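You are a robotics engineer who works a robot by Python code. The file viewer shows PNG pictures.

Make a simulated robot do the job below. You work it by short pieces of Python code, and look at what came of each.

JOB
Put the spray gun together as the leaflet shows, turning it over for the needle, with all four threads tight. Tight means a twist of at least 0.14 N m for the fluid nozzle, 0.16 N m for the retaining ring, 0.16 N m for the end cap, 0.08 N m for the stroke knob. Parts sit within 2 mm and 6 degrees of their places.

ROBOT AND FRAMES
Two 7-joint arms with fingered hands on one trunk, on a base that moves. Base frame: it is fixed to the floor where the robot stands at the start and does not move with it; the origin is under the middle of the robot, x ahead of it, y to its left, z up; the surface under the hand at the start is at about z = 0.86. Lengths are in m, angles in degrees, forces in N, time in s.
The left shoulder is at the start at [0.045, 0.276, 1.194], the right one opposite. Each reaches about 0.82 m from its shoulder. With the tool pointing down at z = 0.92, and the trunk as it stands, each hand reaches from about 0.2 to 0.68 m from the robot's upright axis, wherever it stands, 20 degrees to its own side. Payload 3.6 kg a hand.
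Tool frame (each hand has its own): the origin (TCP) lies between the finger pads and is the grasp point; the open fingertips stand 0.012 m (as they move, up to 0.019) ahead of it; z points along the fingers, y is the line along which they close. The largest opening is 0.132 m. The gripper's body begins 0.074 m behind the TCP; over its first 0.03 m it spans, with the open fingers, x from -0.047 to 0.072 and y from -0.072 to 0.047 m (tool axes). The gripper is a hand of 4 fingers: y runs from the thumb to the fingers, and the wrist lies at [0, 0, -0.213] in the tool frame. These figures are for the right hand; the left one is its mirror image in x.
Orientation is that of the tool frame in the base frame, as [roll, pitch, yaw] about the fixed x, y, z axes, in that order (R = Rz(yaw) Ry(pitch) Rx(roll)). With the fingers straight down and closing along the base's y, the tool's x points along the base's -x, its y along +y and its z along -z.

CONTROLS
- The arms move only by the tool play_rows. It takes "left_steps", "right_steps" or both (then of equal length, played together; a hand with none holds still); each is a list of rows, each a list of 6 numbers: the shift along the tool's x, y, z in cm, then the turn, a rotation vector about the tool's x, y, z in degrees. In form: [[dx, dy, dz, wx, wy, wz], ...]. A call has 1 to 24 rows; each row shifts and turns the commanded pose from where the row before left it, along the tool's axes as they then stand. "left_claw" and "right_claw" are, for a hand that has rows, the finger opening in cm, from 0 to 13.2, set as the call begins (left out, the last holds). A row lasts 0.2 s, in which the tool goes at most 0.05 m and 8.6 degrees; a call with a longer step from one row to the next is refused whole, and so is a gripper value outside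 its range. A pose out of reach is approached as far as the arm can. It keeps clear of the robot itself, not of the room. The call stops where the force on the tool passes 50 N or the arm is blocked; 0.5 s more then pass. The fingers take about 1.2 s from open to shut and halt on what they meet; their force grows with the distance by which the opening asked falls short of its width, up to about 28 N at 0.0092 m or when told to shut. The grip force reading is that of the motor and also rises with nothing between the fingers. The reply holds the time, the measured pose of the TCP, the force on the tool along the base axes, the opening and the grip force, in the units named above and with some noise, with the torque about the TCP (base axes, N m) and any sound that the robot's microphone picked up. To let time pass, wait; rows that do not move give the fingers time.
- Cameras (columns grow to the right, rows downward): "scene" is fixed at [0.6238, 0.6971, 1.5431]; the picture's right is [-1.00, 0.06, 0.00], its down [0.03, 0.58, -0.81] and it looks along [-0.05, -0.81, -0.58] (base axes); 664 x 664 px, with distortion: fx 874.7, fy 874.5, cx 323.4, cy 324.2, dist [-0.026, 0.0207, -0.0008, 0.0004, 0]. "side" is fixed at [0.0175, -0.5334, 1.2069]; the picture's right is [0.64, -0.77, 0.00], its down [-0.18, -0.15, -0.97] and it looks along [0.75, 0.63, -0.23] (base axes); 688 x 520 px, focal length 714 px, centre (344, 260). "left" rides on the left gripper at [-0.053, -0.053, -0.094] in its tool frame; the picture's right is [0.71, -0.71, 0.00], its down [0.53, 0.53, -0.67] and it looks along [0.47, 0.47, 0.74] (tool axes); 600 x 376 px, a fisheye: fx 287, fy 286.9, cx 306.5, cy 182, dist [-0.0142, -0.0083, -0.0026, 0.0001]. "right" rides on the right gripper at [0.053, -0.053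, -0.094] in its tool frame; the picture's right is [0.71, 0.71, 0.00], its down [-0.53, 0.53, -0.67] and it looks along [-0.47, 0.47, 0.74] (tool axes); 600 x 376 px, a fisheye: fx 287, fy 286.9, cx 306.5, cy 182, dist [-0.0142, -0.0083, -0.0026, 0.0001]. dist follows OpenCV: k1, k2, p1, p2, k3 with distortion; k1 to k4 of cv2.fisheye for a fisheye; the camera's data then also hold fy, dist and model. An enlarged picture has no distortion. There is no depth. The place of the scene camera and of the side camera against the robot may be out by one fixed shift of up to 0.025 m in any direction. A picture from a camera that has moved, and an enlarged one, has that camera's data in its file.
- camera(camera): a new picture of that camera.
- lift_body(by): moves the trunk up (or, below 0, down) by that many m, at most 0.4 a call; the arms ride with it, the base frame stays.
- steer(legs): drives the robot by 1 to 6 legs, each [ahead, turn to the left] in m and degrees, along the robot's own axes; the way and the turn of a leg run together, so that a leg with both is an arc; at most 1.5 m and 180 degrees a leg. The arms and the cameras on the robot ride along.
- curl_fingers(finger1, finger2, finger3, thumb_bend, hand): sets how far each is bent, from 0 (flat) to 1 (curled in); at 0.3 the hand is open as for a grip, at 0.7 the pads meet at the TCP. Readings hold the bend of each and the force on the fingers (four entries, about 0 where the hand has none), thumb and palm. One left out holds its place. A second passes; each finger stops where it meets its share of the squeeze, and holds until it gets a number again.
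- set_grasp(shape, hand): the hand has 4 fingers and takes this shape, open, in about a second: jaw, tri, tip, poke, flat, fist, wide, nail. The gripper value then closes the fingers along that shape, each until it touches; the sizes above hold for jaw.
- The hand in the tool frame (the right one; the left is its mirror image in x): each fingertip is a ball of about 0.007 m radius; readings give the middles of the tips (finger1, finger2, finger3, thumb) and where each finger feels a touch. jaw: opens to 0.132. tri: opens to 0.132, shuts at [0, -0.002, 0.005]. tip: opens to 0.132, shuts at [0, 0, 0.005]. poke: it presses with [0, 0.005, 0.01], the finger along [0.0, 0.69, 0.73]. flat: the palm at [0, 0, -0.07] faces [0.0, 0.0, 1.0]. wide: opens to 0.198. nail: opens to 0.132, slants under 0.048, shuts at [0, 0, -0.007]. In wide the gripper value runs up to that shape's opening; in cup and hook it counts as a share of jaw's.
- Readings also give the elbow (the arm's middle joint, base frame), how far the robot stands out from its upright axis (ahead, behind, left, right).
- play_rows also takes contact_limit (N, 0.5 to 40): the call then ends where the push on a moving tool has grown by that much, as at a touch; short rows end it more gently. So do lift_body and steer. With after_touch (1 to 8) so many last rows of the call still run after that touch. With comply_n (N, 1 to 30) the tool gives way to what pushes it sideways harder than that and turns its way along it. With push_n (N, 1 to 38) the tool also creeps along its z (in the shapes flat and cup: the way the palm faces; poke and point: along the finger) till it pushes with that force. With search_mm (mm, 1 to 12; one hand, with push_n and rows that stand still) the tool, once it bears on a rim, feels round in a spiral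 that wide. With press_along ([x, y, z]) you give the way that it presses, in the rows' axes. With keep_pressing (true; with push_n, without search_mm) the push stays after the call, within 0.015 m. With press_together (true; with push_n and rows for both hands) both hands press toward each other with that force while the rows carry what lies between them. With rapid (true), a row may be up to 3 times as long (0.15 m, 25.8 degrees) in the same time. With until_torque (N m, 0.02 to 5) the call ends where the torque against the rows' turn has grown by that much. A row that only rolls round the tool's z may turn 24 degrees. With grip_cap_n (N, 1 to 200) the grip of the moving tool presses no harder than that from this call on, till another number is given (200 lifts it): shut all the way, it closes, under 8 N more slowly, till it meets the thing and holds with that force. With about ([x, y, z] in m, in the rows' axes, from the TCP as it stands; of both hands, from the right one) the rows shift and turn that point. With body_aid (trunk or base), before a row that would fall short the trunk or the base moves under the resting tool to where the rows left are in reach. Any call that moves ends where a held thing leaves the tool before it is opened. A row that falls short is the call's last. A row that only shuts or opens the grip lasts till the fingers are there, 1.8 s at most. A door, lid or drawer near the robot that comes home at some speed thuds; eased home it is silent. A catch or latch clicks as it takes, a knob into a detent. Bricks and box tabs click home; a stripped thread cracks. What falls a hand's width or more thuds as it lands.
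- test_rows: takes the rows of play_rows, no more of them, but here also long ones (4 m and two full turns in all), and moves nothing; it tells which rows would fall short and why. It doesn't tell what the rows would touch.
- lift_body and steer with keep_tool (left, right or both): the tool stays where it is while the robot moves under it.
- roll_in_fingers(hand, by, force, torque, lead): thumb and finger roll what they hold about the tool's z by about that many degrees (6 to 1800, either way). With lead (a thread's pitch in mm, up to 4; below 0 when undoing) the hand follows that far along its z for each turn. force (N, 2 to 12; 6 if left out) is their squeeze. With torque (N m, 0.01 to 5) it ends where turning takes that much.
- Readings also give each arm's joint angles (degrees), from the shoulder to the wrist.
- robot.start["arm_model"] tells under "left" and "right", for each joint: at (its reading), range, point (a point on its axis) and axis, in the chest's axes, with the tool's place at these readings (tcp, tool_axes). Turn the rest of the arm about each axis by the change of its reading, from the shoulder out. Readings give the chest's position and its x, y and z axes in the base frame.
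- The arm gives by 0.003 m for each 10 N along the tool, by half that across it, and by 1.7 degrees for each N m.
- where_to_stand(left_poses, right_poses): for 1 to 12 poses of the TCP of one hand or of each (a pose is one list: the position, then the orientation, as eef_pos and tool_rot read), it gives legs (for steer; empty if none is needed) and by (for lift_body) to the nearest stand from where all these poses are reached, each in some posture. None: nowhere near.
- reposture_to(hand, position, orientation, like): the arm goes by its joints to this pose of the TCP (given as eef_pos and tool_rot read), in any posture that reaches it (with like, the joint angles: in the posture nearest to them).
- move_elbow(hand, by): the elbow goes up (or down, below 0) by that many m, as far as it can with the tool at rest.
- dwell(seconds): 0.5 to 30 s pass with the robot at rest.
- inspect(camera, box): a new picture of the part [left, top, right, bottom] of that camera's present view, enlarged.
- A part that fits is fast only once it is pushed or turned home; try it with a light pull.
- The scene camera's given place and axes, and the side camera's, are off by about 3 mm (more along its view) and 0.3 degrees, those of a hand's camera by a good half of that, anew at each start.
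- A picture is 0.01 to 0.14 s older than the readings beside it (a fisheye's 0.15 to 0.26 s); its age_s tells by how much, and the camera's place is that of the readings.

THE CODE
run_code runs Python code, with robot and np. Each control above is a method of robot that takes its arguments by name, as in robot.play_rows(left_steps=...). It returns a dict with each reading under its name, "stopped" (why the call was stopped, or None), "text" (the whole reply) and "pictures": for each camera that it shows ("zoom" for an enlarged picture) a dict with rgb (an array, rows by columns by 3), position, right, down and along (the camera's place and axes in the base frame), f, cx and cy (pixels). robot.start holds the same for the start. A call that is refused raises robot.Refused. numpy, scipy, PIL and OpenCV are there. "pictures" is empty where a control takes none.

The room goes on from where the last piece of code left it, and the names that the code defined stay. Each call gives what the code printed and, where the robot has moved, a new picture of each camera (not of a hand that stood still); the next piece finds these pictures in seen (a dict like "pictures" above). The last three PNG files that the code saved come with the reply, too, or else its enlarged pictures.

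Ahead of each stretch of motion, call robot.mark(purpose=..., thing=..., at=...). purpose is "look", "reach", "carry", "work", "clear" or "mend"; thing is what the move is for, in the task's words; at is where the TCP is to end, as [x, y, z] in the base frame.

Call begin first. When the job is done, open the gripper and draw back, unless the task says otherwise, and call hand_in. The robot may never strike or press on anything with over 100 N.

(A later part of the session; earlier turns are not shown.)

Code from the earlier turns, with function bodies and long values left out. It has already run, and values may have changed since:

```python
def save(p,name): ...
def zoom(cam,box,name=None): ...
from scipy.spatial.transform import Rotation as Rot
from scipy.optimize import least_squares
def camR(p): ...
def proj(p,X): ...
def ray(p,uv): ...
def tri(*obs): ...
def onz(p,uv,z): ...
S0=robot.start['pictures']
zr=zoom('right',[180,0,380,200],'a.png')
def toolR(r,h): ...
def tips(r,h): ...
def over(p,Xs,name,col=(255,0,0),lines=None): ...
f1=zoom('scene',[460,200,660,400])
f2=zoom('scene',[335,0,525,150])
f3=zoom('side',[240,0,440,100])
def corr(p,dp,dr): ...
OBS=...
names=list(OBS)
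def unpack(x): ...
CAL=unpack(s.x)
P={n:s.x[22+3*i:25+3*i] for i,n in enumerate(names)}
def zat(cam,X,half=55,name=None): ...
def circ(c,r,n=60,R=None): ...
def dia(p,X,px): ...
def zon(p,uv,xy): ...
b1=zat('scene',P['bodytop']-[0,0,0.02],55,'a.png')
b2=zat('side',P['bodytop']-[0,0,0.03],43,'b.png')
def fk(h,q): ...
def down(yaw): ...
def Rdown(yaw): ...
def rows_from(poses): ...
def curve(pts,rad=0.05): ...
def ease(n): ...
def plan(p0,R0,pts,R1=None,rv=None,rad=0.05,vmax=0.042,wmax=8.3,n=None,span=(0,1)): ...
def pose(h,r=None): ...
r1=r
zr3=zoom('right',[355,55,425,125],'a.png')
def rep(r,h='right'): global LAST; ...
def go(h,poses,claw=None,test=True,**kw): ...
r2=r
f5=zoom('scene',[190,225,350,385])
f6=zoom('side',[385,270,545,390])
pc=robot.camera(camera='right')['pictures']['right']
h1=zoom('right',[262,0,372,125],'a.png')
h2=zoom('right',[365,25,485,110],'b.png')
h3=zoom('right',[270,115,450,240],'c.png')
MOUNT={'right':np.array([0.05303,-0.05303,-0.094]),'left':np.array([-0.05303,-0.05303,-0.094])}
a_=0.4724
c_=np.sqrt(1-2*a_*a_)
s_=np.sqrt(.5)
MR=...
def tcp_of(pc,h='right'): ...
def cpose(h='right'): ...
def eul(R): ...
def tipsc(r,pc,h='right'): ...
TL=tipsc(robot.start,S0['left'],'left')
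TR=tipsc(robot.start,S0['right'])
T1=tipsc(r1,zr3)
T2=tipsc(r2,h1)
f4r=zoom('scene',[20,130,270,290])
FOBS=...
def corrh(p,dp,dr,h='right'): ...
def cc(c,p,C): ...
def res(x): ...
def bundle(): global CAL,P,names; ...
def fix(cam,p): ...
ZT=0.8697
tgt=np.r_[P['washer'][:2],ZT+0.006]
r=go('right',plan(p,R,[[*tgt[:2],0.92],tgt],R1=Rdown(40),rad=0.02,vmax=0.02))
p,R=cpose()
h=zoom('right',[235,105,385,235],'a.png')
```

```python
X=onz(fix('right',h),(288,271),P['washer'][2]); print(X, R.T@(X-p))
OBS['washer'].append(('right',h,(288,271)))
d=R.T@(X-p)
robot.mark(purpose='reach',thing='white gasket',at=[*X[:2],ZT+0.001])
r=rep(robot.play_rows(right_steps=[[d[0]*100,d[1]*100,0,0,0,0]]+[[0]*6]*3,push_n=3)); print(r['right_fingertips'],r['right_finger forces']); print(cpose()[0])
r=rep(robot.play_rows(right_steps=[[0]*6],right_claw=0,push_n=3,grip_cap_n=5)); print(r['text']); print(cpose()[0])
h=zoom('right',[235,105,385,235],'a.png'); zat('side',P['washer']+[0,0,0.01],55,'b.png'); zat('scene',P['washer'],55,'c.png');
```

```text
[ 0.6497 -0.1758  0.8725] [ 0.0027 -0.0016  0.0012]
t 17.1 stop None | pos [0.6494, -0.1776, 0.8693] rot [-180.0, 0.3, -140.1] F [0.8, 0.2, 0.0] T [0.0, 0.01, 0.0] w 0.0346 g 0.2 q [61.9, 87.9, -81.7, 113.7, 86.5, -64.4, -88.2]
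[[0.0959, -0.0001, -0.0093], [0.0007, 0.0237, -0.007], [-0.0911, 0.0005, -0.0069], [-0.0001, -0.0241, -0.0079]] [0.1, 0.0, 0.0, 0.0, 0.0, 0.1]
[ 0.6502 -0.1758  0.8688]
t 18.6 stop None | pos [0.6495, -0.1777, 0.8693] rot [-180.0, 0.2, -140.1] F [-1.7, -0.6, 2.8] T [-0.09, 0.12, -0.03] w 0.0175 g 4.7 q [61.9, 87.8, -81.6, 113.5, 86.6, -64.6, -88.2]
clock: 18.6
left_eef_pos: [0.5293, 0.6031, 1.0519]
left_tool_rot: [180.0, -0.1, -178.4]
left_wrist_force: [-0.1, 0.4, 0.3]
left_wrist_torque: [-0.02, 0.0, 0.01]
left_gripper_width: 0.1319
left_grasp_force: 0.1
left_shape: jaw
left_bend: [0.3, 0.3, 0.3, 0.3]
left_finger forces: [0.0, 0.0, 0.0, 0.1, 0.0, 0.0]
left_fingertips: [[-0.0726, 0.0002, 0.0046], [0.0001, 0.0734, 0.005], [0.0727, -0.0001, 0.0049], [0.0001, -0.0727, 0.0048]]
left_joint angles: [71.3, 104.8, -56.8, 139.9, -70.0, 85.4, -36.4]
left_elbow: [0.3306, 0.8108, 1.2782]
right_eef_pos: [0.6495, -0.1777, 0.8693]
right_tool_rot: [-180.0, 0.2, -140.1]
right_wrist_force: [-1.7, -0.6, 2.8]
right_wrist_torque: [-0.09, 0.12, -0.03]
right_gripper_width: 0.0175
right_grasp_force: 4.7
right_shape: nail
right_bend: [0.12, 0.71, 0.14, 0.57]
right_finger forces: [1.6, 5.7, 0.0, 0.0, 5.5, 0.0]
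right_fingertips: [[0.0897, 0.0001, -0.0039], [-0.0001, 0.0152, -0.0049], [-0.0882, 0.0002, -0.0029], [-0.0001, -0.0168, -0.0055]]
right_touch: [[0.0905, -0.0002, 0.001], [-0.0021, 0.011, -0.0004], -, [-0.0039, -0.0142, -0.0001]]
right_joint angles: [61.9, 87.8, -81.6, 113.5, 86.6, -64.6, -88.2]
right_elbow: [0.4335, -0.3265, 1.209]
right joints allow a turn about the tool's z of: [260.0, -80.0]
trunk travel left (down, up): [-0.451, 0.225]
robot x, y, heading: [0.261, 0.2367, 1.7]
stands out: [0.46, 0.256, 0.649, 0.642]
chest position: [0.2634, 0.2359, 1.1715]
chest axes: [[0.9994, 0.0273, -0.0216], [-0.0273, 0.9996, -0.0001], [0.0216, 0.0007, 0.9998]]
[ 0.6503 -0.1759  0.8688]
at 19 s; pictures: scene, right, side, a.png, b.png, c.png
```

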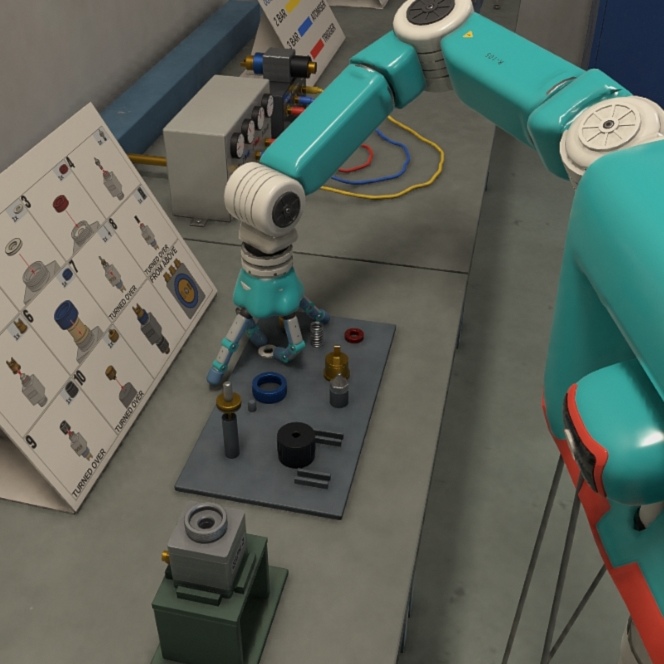

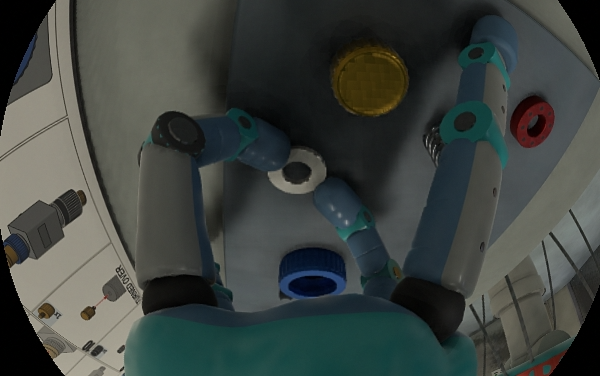

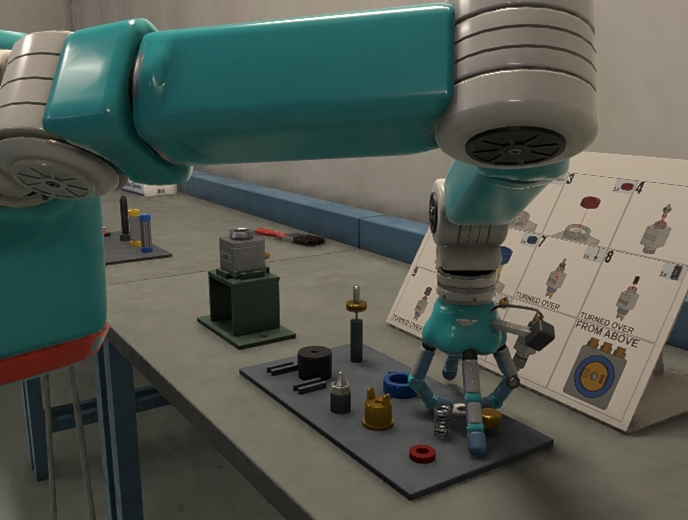

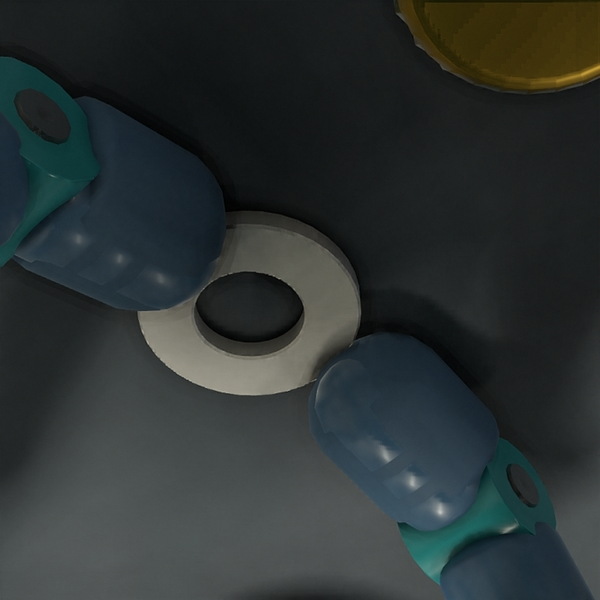

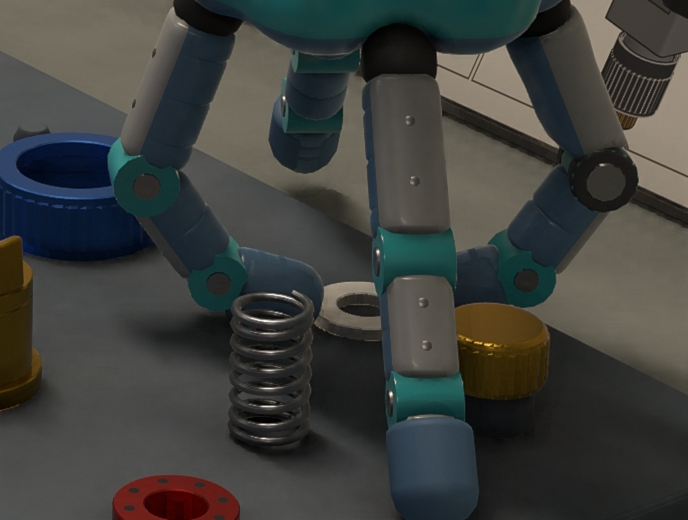

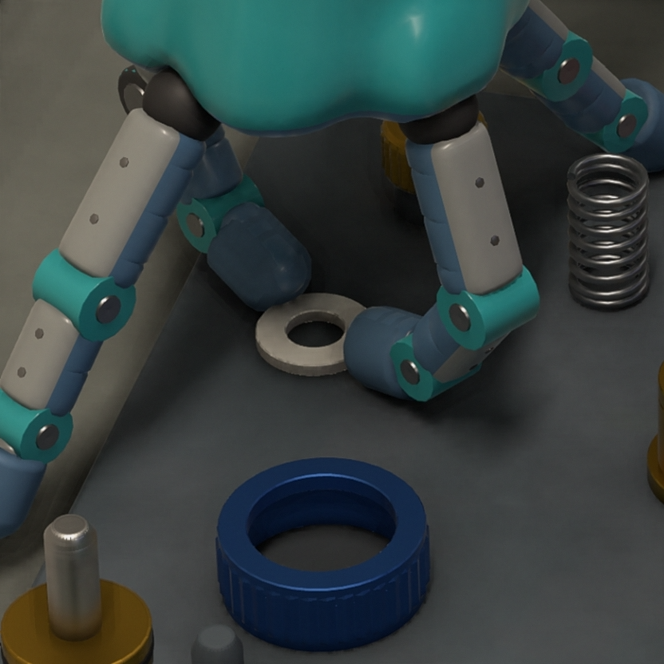

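```python
hw_grip=h; r_grip=r
robot.mark(purpose='carry',thing='white gasket',at=[0.65,-0.176,0.90])
r=rep(robot.play_rows(right_steps=[[0,0,-0.4,0,0,0],[0,0,-0.8,0,0,0],[0,0,-0.8,0,0,0],[0,0,-0.8,0,0,0]])); print(r['right_fingertips'],r['right_finger forces'],r.get('right_touch')); p,R=cpose(); print(p)
h=zoom('right',[235,105,385,235],'a.png'); zs=zat('side',p,45,'b.png'); zc=zat('scene',p,55,'c.png');
```

```text
t 19.8 stop None | pos [0.6498, -0.1763, 0.8962] rot [-180.0, 0.3, -140.1] F [-0.3, -0.2, 0.1] T [0.01, -0.04, -0.02] w 0.0165 g 5.1 q [64.0, 90.0, -79.8, 115.2, 89.3, -67.5, -88.8]
[[0.0836, -0.0005, 0.0003], [-0.0001, 0.0152, -0.0049], [-0.0801, -0.0005, 0.0022], [-0.0001, -0.0168, -0.0055]] [0.1, 5.3, 0.0, 0.0, 5.0, 0.0] [None, [-0.0021, 0.0101, 0.0009], None, [-0.0032, -0.013, -0.0006]]
[ 0.6489 -0.1753  0.8966]
at 20 s; pictures: scene, right, side, a.png, b.png, c.png
```

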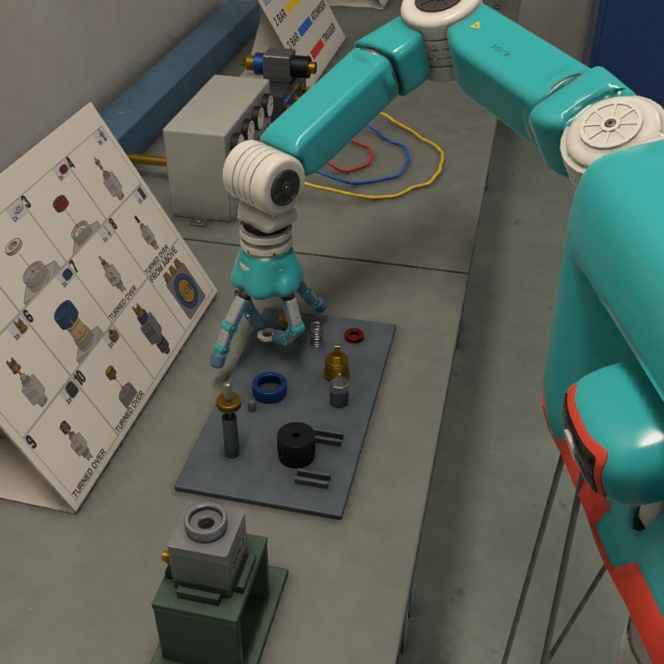

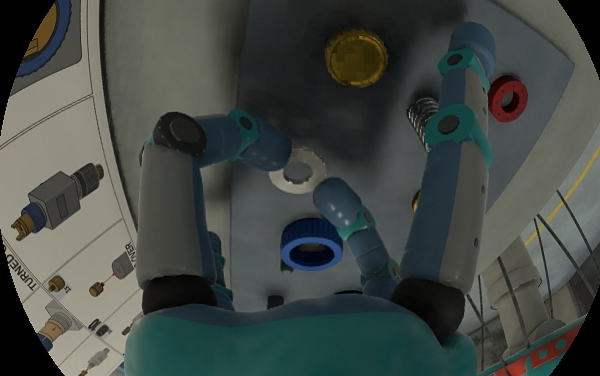

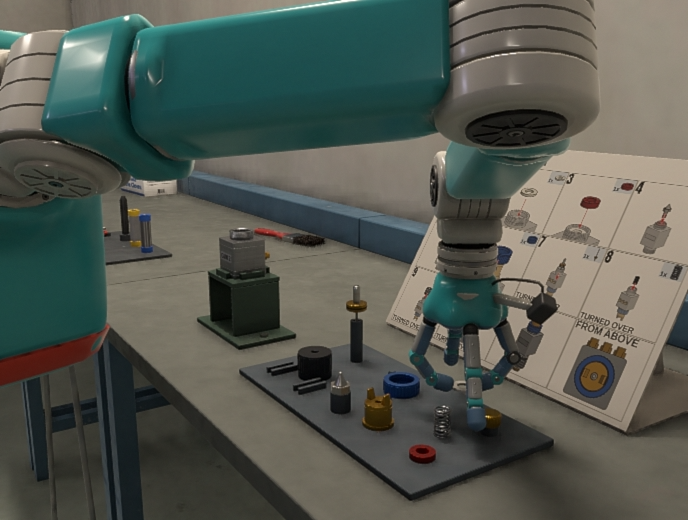

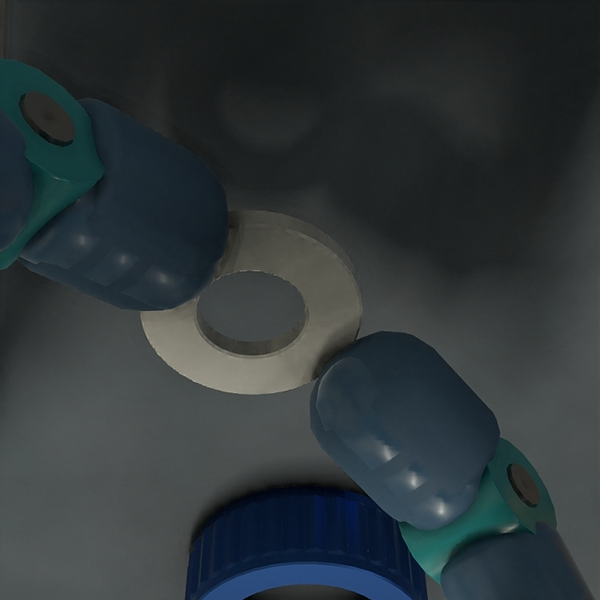

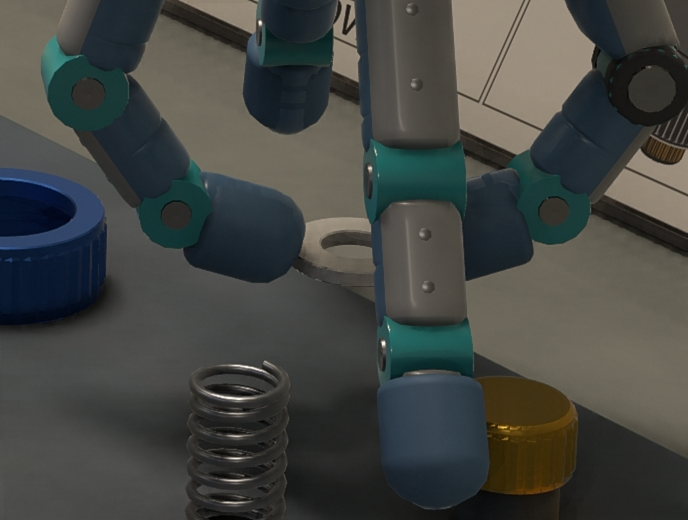

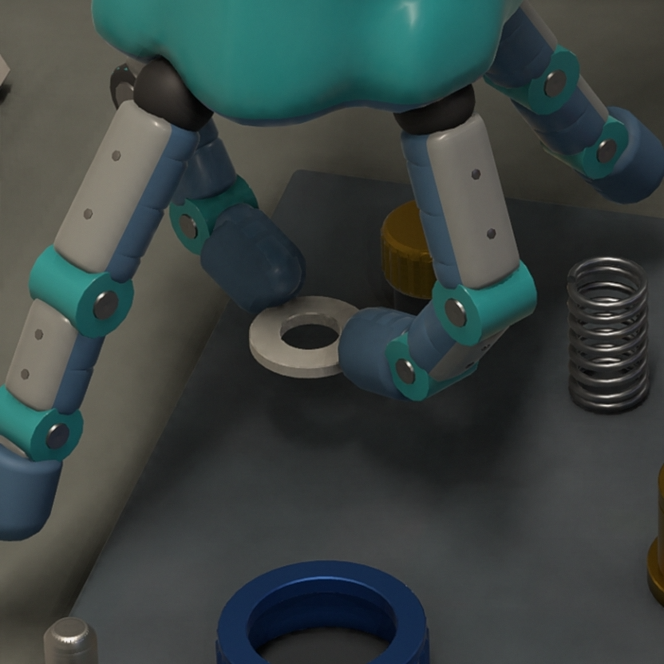

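```python
def raw(cam,p):
    dp,dr=CAL[cam]; return corr(p,-dp,-dr)
X,e=tri((zc,(308,331)),(fix('right',h),(252,312))); print(X,e,R.T@(X-p))
OBS['w_held']=[('scene',raw('scene',zc),(308,331)),('right',h,(252,312))]
T3=tipsc(r,h)
print(proj(zc,T3),proj(zs,T3),proj(fix('right',h),T3))
bundle()
X=P['w_held']; print(R.T@(X-p))
```

```text
[ 0.6533 -0.1749  0.8981] [1.14, 1.14] [-0.0036 -0.0025 -0.0015]
[[629.6885 176.0024]
 [383.1987 347.8802]
 [ 25.7552 509.0309]
 [280.6658 278.9988]] [[428.2478 475.197 ]
 [261.2116 239.2269]
 [283.7708 113.6201]
 [438.114  236.2423]] [[1065.1161 -308.3006]
 [ 373.3984  399.672 ]
 [-105.7057  580.8865]
 [ 162.2245  242.3711]]
{'scene': (array([ 0.0139,  0.0017, -0.007 ]), array([ 0.0015,  0.0007, -0.0019])), 'side': (array([ 0.016 , -0.0008, -0.0084]), array([ 0.0034, -0.0002,  0.0039])), 'right': (array([ 0.0019, -0.0017, -0.0018]), array([ 0.002 , -0.0016, -0.0075]))} 0.0005711725476125046
[ 0.7  0.  -0.4 -0.3  0.4  0.2  0.4  0.2 -0.5  0.4 -0.4 -0.2  0.8 -0.1  1.   1.  -0.9 -0.9  0.7 -0.5 -2.5 -0.4 -1.   0.1  0.3  0.1  0.3  1.  -0.8 -0.3  0.
  0.6  0.2 -0.1 -0.3  1.2 -0.   0.1 -0.1 -0.1  0.5 -0.1 -0.7 -1.6  0.7 -0.7  1.3  2.  -0.7 -2.2 -0.5 -0.1 -1.7 -0.3  0.4  1.8  2.  -1.1  1.9  2.6 -2.1  2.
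  0.1 -0.6  1.  -6.4  0.4  5.9  1.1  1.4 -2.2 -0.6 -0.2  1.   1.4  0.7  0.3 -0.1  1.3 -0.7  0.8  0.4 -0.7 -0.2 -0.9 -1.5  0.4  1.  -0.5  0.8 -0.1 -1.2 -0.9
 -1.7  0.3 -0.1  1.4 -0.3 -0.7 -1.9  0.1  0.   0.1  0.   0.1 -0.1  0.1  0.   0.1 -0.2  0.2  0.1 -0.2  0.  -0.7 -0.1 -0.8 -0.1  3.2  0.2 -1.8  0.1  0.2  0.1
 -2.   0.3  0.1  0.3 -0.5 -0.1  0.   0.3  1.9 -0.4  0.6  0.3  0.8  1.5 -0.1  1.5 -1.3  1.9 -1.2 -0.2 -0.5 -0.2  1.  -0.3 -0.8 -0.2 -0.5  0.4 -1.3 -3.3 -1.5
 -0.1  0.4 -2.   0.3  0.4  2.  -3.   0.5 -0.5]
bodytop [0.7012 0.222  1.0091]
needletop [0.6925 0.003  0.9664]
endcaptop [0.6242 0.0115 0.899 ]
nozzletip [ 0.5713 -0.0733  0.9114]
ringtop [ 0.6521 -0.0952  0.8841]
washer [ 0.6499 -0.172   0.8698]
knobtop [ 0.6271 -0.2212  0.8888]
baffle [ 0.5424 -0.1986  0.8751]
springtop [ 0.591  -0.1885  0.8968]
aircaptop [ 0.5706 -0.1248  0.8936]
bolt [0.6821 0.1604 0.8728]
st_fr [0.6546 0.19   0.9451]
st_fl [0.6796 0.2743 0.9451]
st_br [0.7229 0.1695 0.9452]
w_held [ 0.6526 -0.1736  0.8973]
[-0.0039 -0.001  -0.0007]
at 20 s; pictures: none, as the robot has not moved
```

```python
off=np.array([-0.0038,-0.0015,-0.001])
B=np.array([0.7017,0.2217,1.0093])
R1=Rdown(70); tgt=B+[0,0,0.009]-R1@off
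robot.mark(purpose='carry',thing='white gasket',at=list(tgt))
p,R=cpose()
r=go('right',plan(p,R,[[0.648,-0.16,1.0],[0.68,0.10,1.06],[tgt[0],tgt[1],1.06],tgt],R1=R1,rad=0.06,vmax=0.035,span=(0.15,0.9)))
print(r['right_fingertips'],r['right_finger forces']); p,R=cpose(); print(p,eul(R))
def look(X=None,h='right',hs=43,hc=55):
    global zh,zs,zc
    X=B if X is None else X
    zh=fix(h,zoom(h,[235,105,385,235],'a.png')); zs=zat('side',X,hs,'b.png'); zc=zat('scene',X,hc,'c.png')
look()
```

```text
t 23.6 stop None | pos [0.7008, 0.2178, 1.017] rot [179.9, 0.1, -110.2] F [0.0, -0.1, 0.0] T [-0.02, -0.02, -0.01] w 0.0164 g 5.6 q [96.1, 30.6, -75.5, 89.7, 98.4, -88.6, -79.9]
[[0.0836, -0.0005, 0.0003], [-0.0001, 0.0152, -0.0049], [-0.0801, -0.0005, 0.0022], [-0.0001, -0.0168, -0.0055]] [0.0, 4.9, 0.0, 0.1, 4.9, 0.0]
[0.7003 0.2195 1.0172] [ 179.8831    0.1182 -110.0053]
at 24 s; pictures: scene, right, side, a.png, b.png, c.png
```

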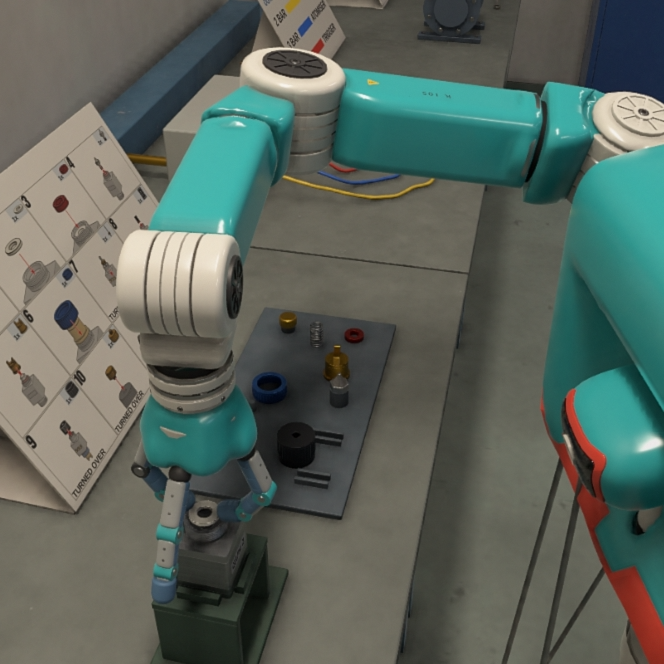

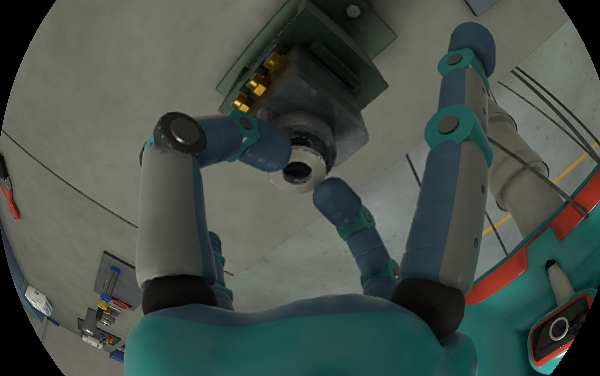

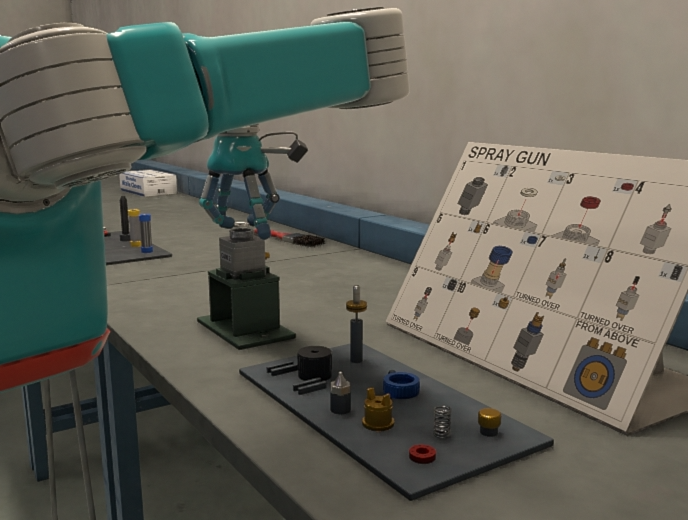

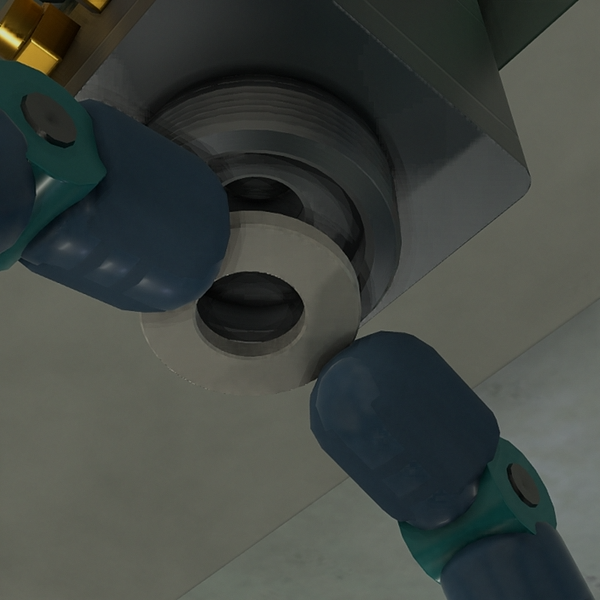

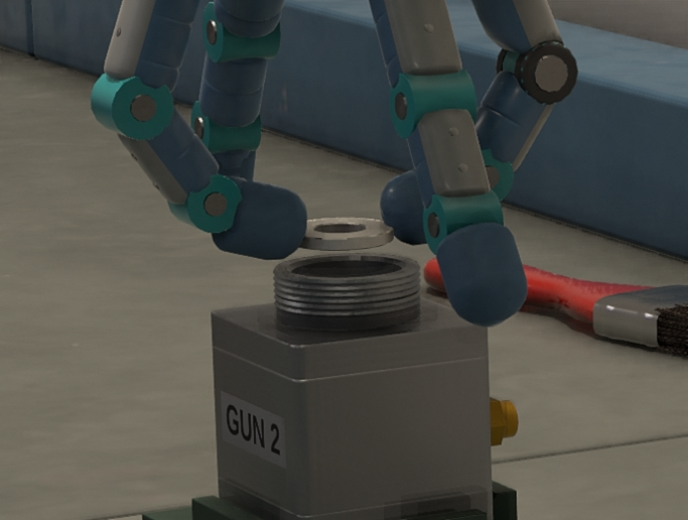

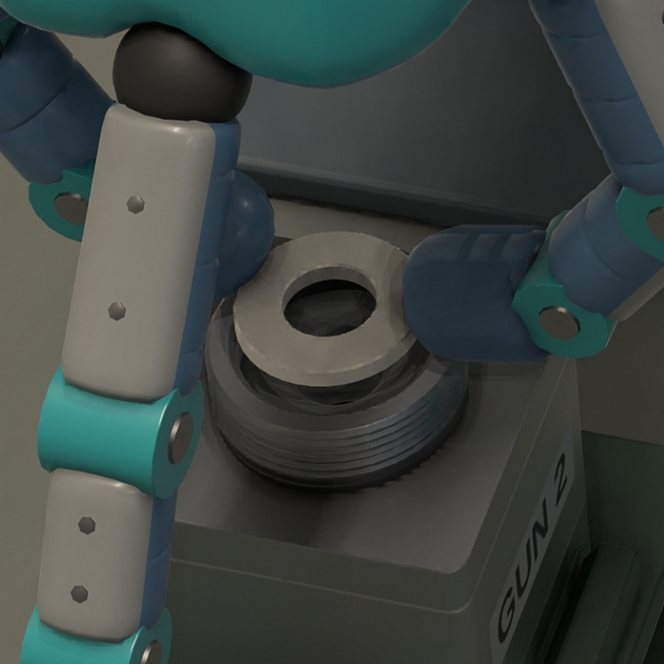

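```python
from scipy.ndimage import map_coordinates, gaussian_filter
def edges(p,c,r,arcs=None,w=4,R=None,n=120,thr=2.0):
    g=gaussian_filter(np.asarray(p['rgb'],float),(0.9,0.9,0))
    L=circ(c,r,n+1,R)[:-1]; U=proj(p,L); T=np.roll(U,-1,0)-np.roll(U,1,0); N=np.c_[T[:,1],-T[:,0]]; N/=np.linalg.norm(N,axis=1)[:,None]
    c0=proj(p,c)[0]; ang=np.degrees(np.arctan2(U[:,1]-c0[1],U[:,0]-c0[0]))%360
    s=np.arange(-w,w+.01,0.25); out=[]
    for i in range(n):
        if arcs and not any((ang[i]-a)%360<=(b-a)%360 for a,b in arcs): continue
        q=U[i]+s[:,None]*N[i]
        v=np.array([map_coordinates(g[...,k],[q[:,1],q[:,0]],order=1) for k in range(3)])
        d=np.linalg.norm(np.gradient(v,0.25,axis=1),axis=0); j=d.argmax()
        if 0<j<len(s)-1 and d[j]>thr: out.append((2*np.pi*i/n,q[j],N[i]))
    return out
def fitc(items,c,radii,free=(0,1,2),fitr=True,w=4,it=3,tilt=False):
    """items: (picture, radius index, dz, arcs). Fits the centre (and radii) of coaxial level circles."""
    c=np.array(c,float); radii=np.array(radii,float); tl=np.zeros(2)
    for k in range(it):
        Rm=Rot.from_rotvec([*tl,0]).as_matrix()
        E=[edges(p,c+Rm@[0,0,dz],radii[ri],arcs,w if k==0 else 2.5,Rm) for p,ri,dz,arcs in items]
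        def f(x):
            cc_=c.copy(); cc_[list(free)]+=x[:len(free)]; rr=radii+(x[len(free):len(free)+len(radii)] if fitr else 0); o=[]
            Rm=Rot.from_rotvec([*(tl+(x[-2:]*50 if tilt else 0)),0]).as_matrix()
            for (p,ri,dz,arcs),e in zip(items,E):
                if not e: continue
                t=np.array([a[0] for a in e]); U=proj(p,cc_+np.c_[rr[ri]*np.cos(t),rr[ri]*np.sin(t),0*t+dz]@Rm.T)
                o.append(((U-np.array([a[1] for a in e]))*np.array([a[2] for a in e])).sum(1))
            return np.concatenate(o+[x*100])
        s=least_squares(f,np.zeros(len(free)+len(radii)+2),loss='cauchy',f_scale=0.7,x_scale=1e-4)
        c[list(free)]+=s.x[:len(free)]
        if fitr: radii+=s.x[len(free):len(free)+len(radii)]
        if tilt: tl+=s.x[-2:]*50
    print('fit',np.round(c*1000,2),'dia',np.round(radii*2000,2),'n',[len(e) for e in E],'med',round(float(np.median(np.abs(s.fun))),2),('tilt',np.degrees(tl)) if tilt else '')
    return c,radii
def refix(cam,p,old): 
    dp,dr=old; return fix(cam,corr(p,-dp,-dr))
CAL1={'scene':(np.array([0.0125,0.0027,-0.0049]),np.array([0.0022,-0.0005,-0.0005])),'side':(np.array([0.0194,-0.001,-0.0072]),np.array([0.0015,0.0029,0.0049]))}
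b1n=refix('scene',b1,CAL1['scene']); b2n=refix('side',b2,CAL1['side'])
Bc,e=tri((b1n,(325,234)),(b2n,(340,140))); print(Bc,e)
Bc,rr=fitc([(b1n,0,0,None),(b2n,0,0,None)],Bc,[0.0143])
W,e=tri((zc,(329,301)),(zs,(341,228))); print(W,e)
W,rw=fitc([(zc,0,0,None),(zs,0,0,None),(zc,1,0,[(200,320)]),(zs,1,0,[(200,340)])],W,[0.0063,0.0122])
print('offset mm',(W-Bc)*1000, R.T@(W-p))
over(zc,[W,Bc],'a.png',lines=[circ(W,rw[0]),circ(W,rw[1]),circ(Bc,rr[0])]); over(zs,[W,Bc],'b.png',lines=[circ(W,rw[0]),circ(W,rw[1]),circ(Bc,rr[0])]); over(b1n,[Bc],'c.png',lines=[circ(Bc,rr[0]),circ(Bc-[0,0,0.006],0.013)])
```

```text
[0.7014 0.2221 1.0089] [0.12, 0.12]
fit [ 701.64  222.05 1009.21] dia [27.83] n [117, 113] med 0.23 
[0.7017 0.2239 1.0178] [0.3, 0.3]
fit [ 701.52  224.26 1018.  ] dia [12.19 24.5 ] n [115, 120, 30, 14] med 0.26 
offset mm [-0.1162  2.2072  8.787 ] [-0.0049  0.0005 -0.0008]
at 24 s; pictures: a.png, b.png, c.png
```

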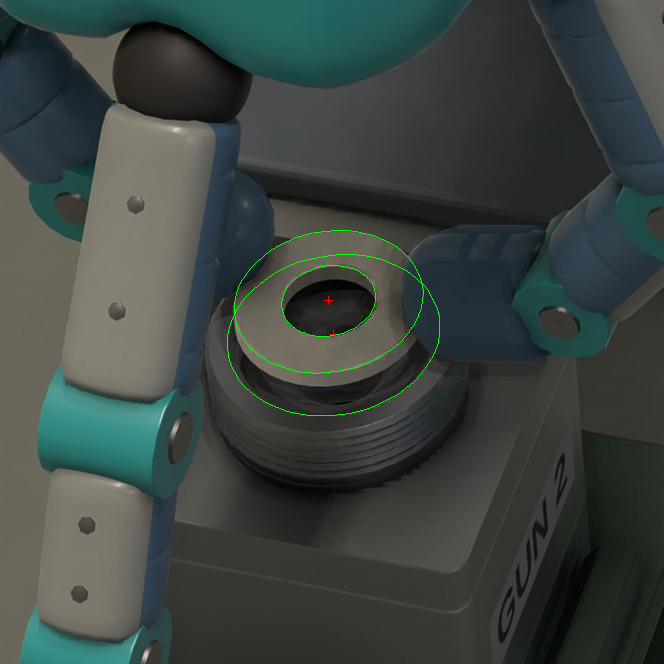

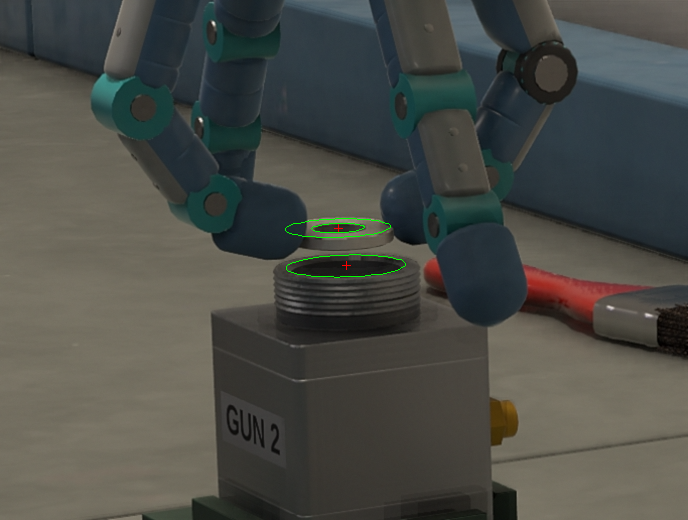

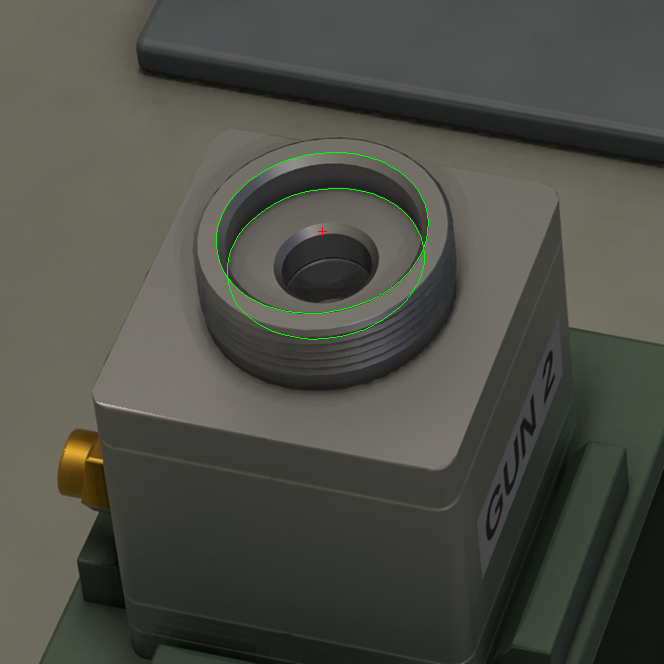

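```python
def shift(h,d,n=2,extra=0,**kw):
    _,R=pose(h); row=[float(v) for v in np.r_[R.T@np.asarray(d,float)*100/n,0,0,0]]
    return rep(robot.play_rows(**{h+'_steps':[row]*n+[[0]*6]*extra},**kw),h)
robot.mark(purpose='carry',thing='white gasket',at=list(p+[0,-0.0022,-0.005]))
r=shift('right',[0.0001,-0.0022,-0.0050]); p,R=cpose(); print(p)
look()
W,rw=fitc([(zc,0,0,None),(zs,0,0,None),(zc,1,0,[(200,320)])],W+[0.0001,-0.0022,-0.005],[0.0061,0.01225],w=7)
print('offset mm',(W-Bc)*1000, R.T@(W-p))
over(zc,[W,Bc],'c.png',lines=[circ(W,rw[0])]); over(zs,[W,Bc],'b.png',lines=[circ(W,rw[0])])
```

```text
t 24.2 stop None | pos [0.6993, 0.2154, 1.0117] rot [179.9, 0.2, -110.2] F [0.1, -0.3, -0.3] T [0.0, 0.01, -0.01] w 0.0164 g 5.1 q [95.4, 31.0, -75.7, 90.5, 97.9, -88.2, -79.7]
[0.7006 0.2155 1.0123]
fit [ 701.31  220.92 1013.28] dia [12.21 22.25] n [118, 120, 6] med 0.24 
offset mm [-0.3255 -1.1328  4.0627] [-0.0053  0.0012 -0.001 ]
at 24 s; pictures: scene, right, side, a.png, c.png, b.png
```

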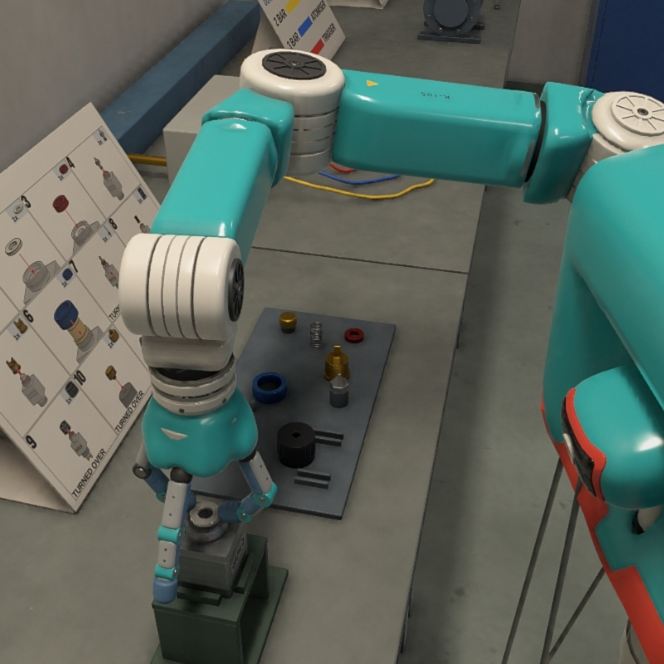

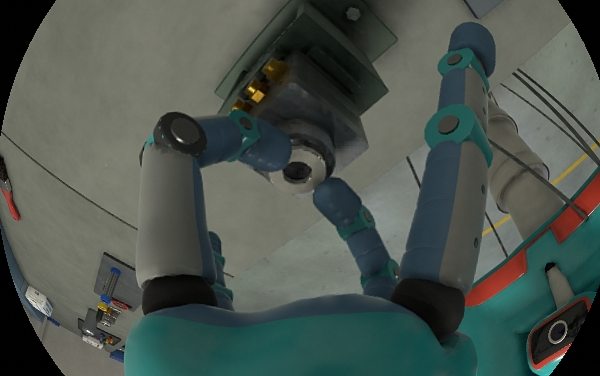

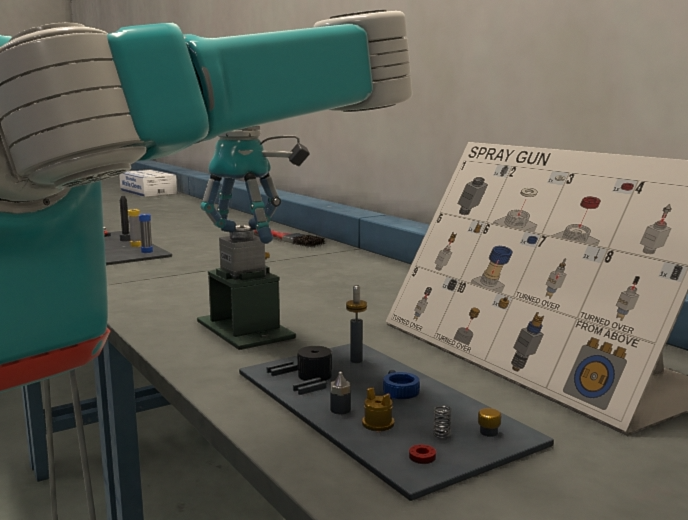

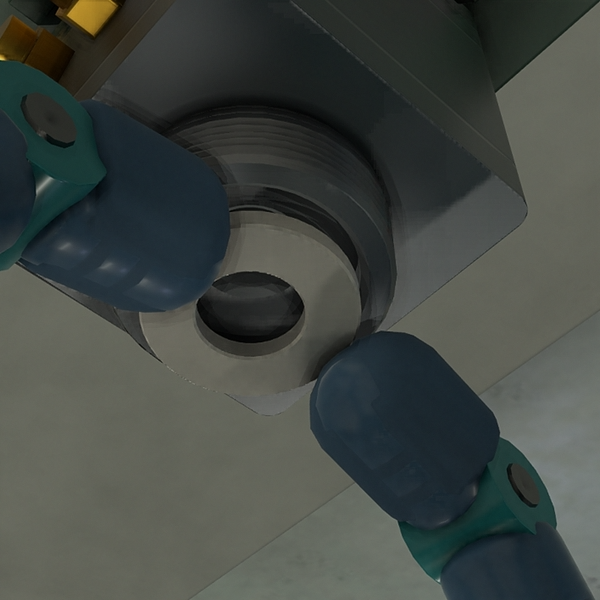

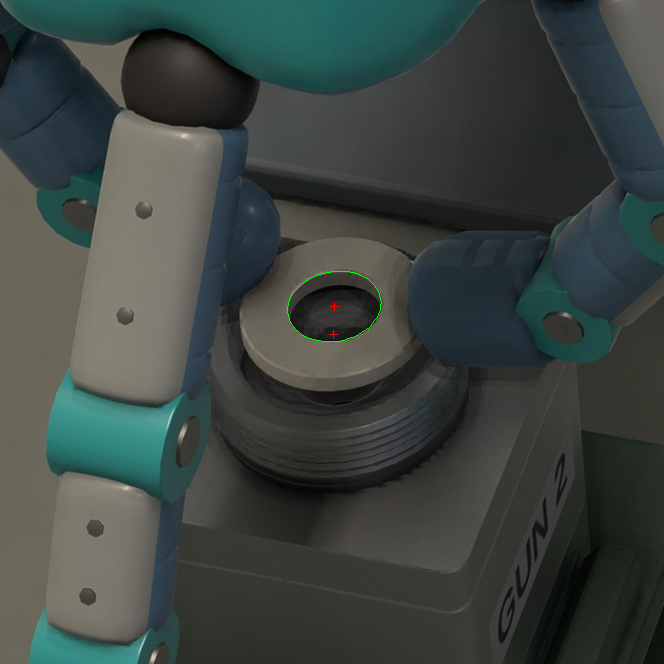

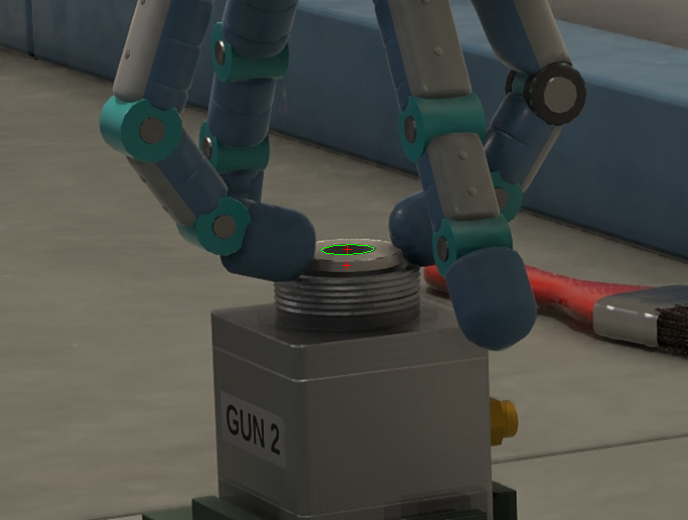

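```python
r=shift('right',[0.0003,0.0010,-0.0010],n=1); p,R=cpose(); print(p, r['right_finger forces'])
look()
W,rw=fitc([(zc,0,0,None),(zs,0,0,None)],W+[0.0003,0.001,-0.001],[0.0061],w=7)
print('offset mm',(W-Bc)*1000, R.T@(W-p))
over(zc,[W,Bc],'c.png',lines=[circ(W,rw[0])]); over(zs,[W,Bc],'b.png',lines=[circ(W,rw[0])])
```

```text
t 24.6 stop None | pos [0.7007, 0.2165, 1.012] rot [179.9, 0.2, -110.2] F [-0.5, -1.3, 0.3] T [0.0, 0.0, 0.01] w 0.0164 g 4.8 q [95.4, 30.7, -75.8, 90.1, 97.8, -88.2, -79.9]
[0.7021 0.2167 1.0109] [0.1, 5.0, 0.1, 0.0, 4.7, 0.1]
fit [ 702.16  221.59 1012.5 ] dia [12.19] n [119, 120] med 0.25 
offset mm [ 0.5201 -0.4624  3.2853] [-0.0046  0.0016 -0.0016]
at 25 s; pictures: scene, side, a.png, c.png, b.png
```

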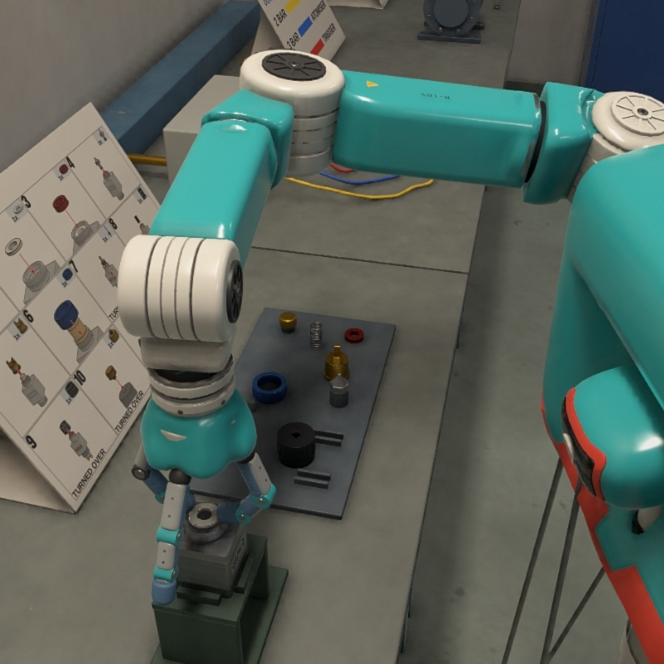

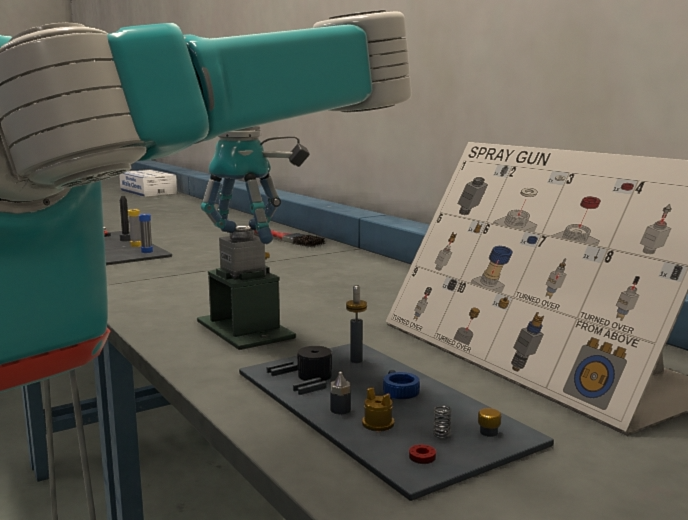

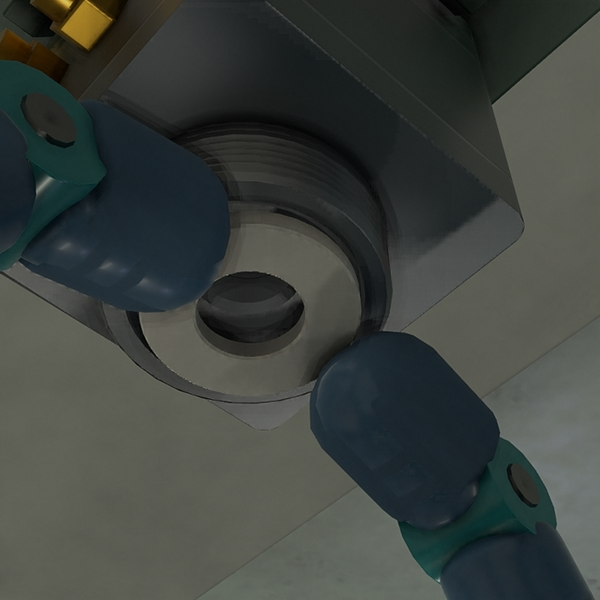

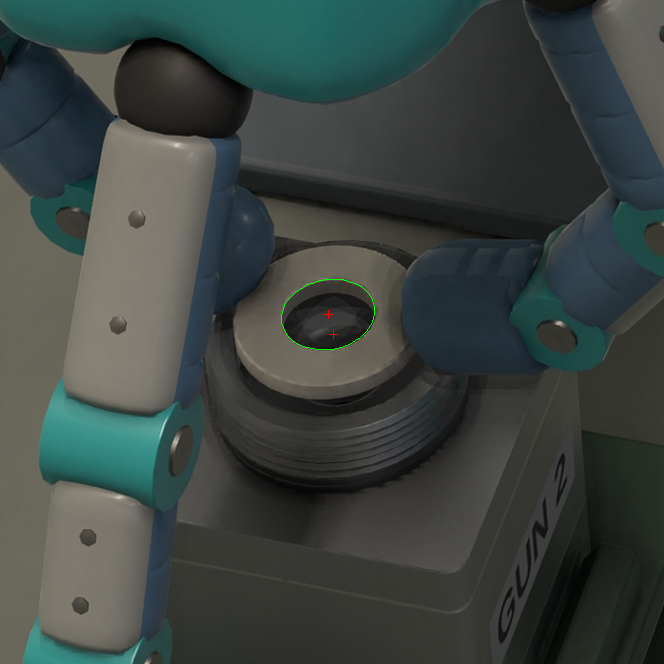

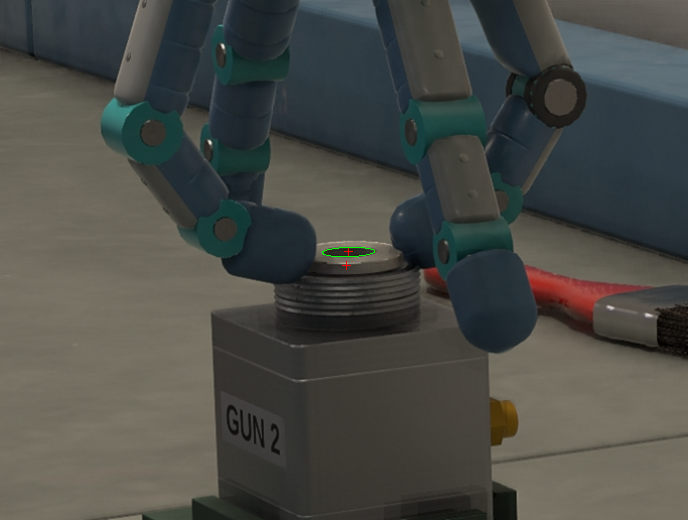

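```python
robot.mark(purpose='clear',thing='white gasket',at=list(p))
r=rep(robot.play_rows(right_steps=[[0]*6],right_claw=2.8)); print(r['text'].split('right_shape')[1][:400]); print([l for l in r['text'].split('\n') if 'sound' in l or 'heard' in l])
look()
```

```text
t 26.1 stop None | pos [0.7006, 0.2166, 1.012] rot [179.9, 0.2, -110.2] F [0.6, -0.4, 0.4] T [0.0, -0.01, 0.02] w 0.0286 g 0.1 q [95.4, 30.7, -75.8, 90.1, 97.8, -88.2, -79.9]
: nail
right_bend: [0.09, 0.66, 0.09, 0.55]
right_finger forces: [0.0, 0.0, 0.0, 0.1, 0.1, 0.0]
right_fingertips: [[0.0916, 0.0, -0.0063], [-0.0002, 0.0212, -0.0077], [-0.0919, -0.0002, -0.0056], [0.0001, -0.0212, -0.0072]]
right_joint angles: [95.4, 30.7, -75.8, 90.1, 97.8, -88.2, -79.9]
right_elbow: [0.6216, -0.065, 1.2313]
right joints allow a turn about the tool's z of: [280.0, -90.0]
trunk tr
[]
at 26 s; pictures: scene, right, side, a.png, b.png, c.png
```

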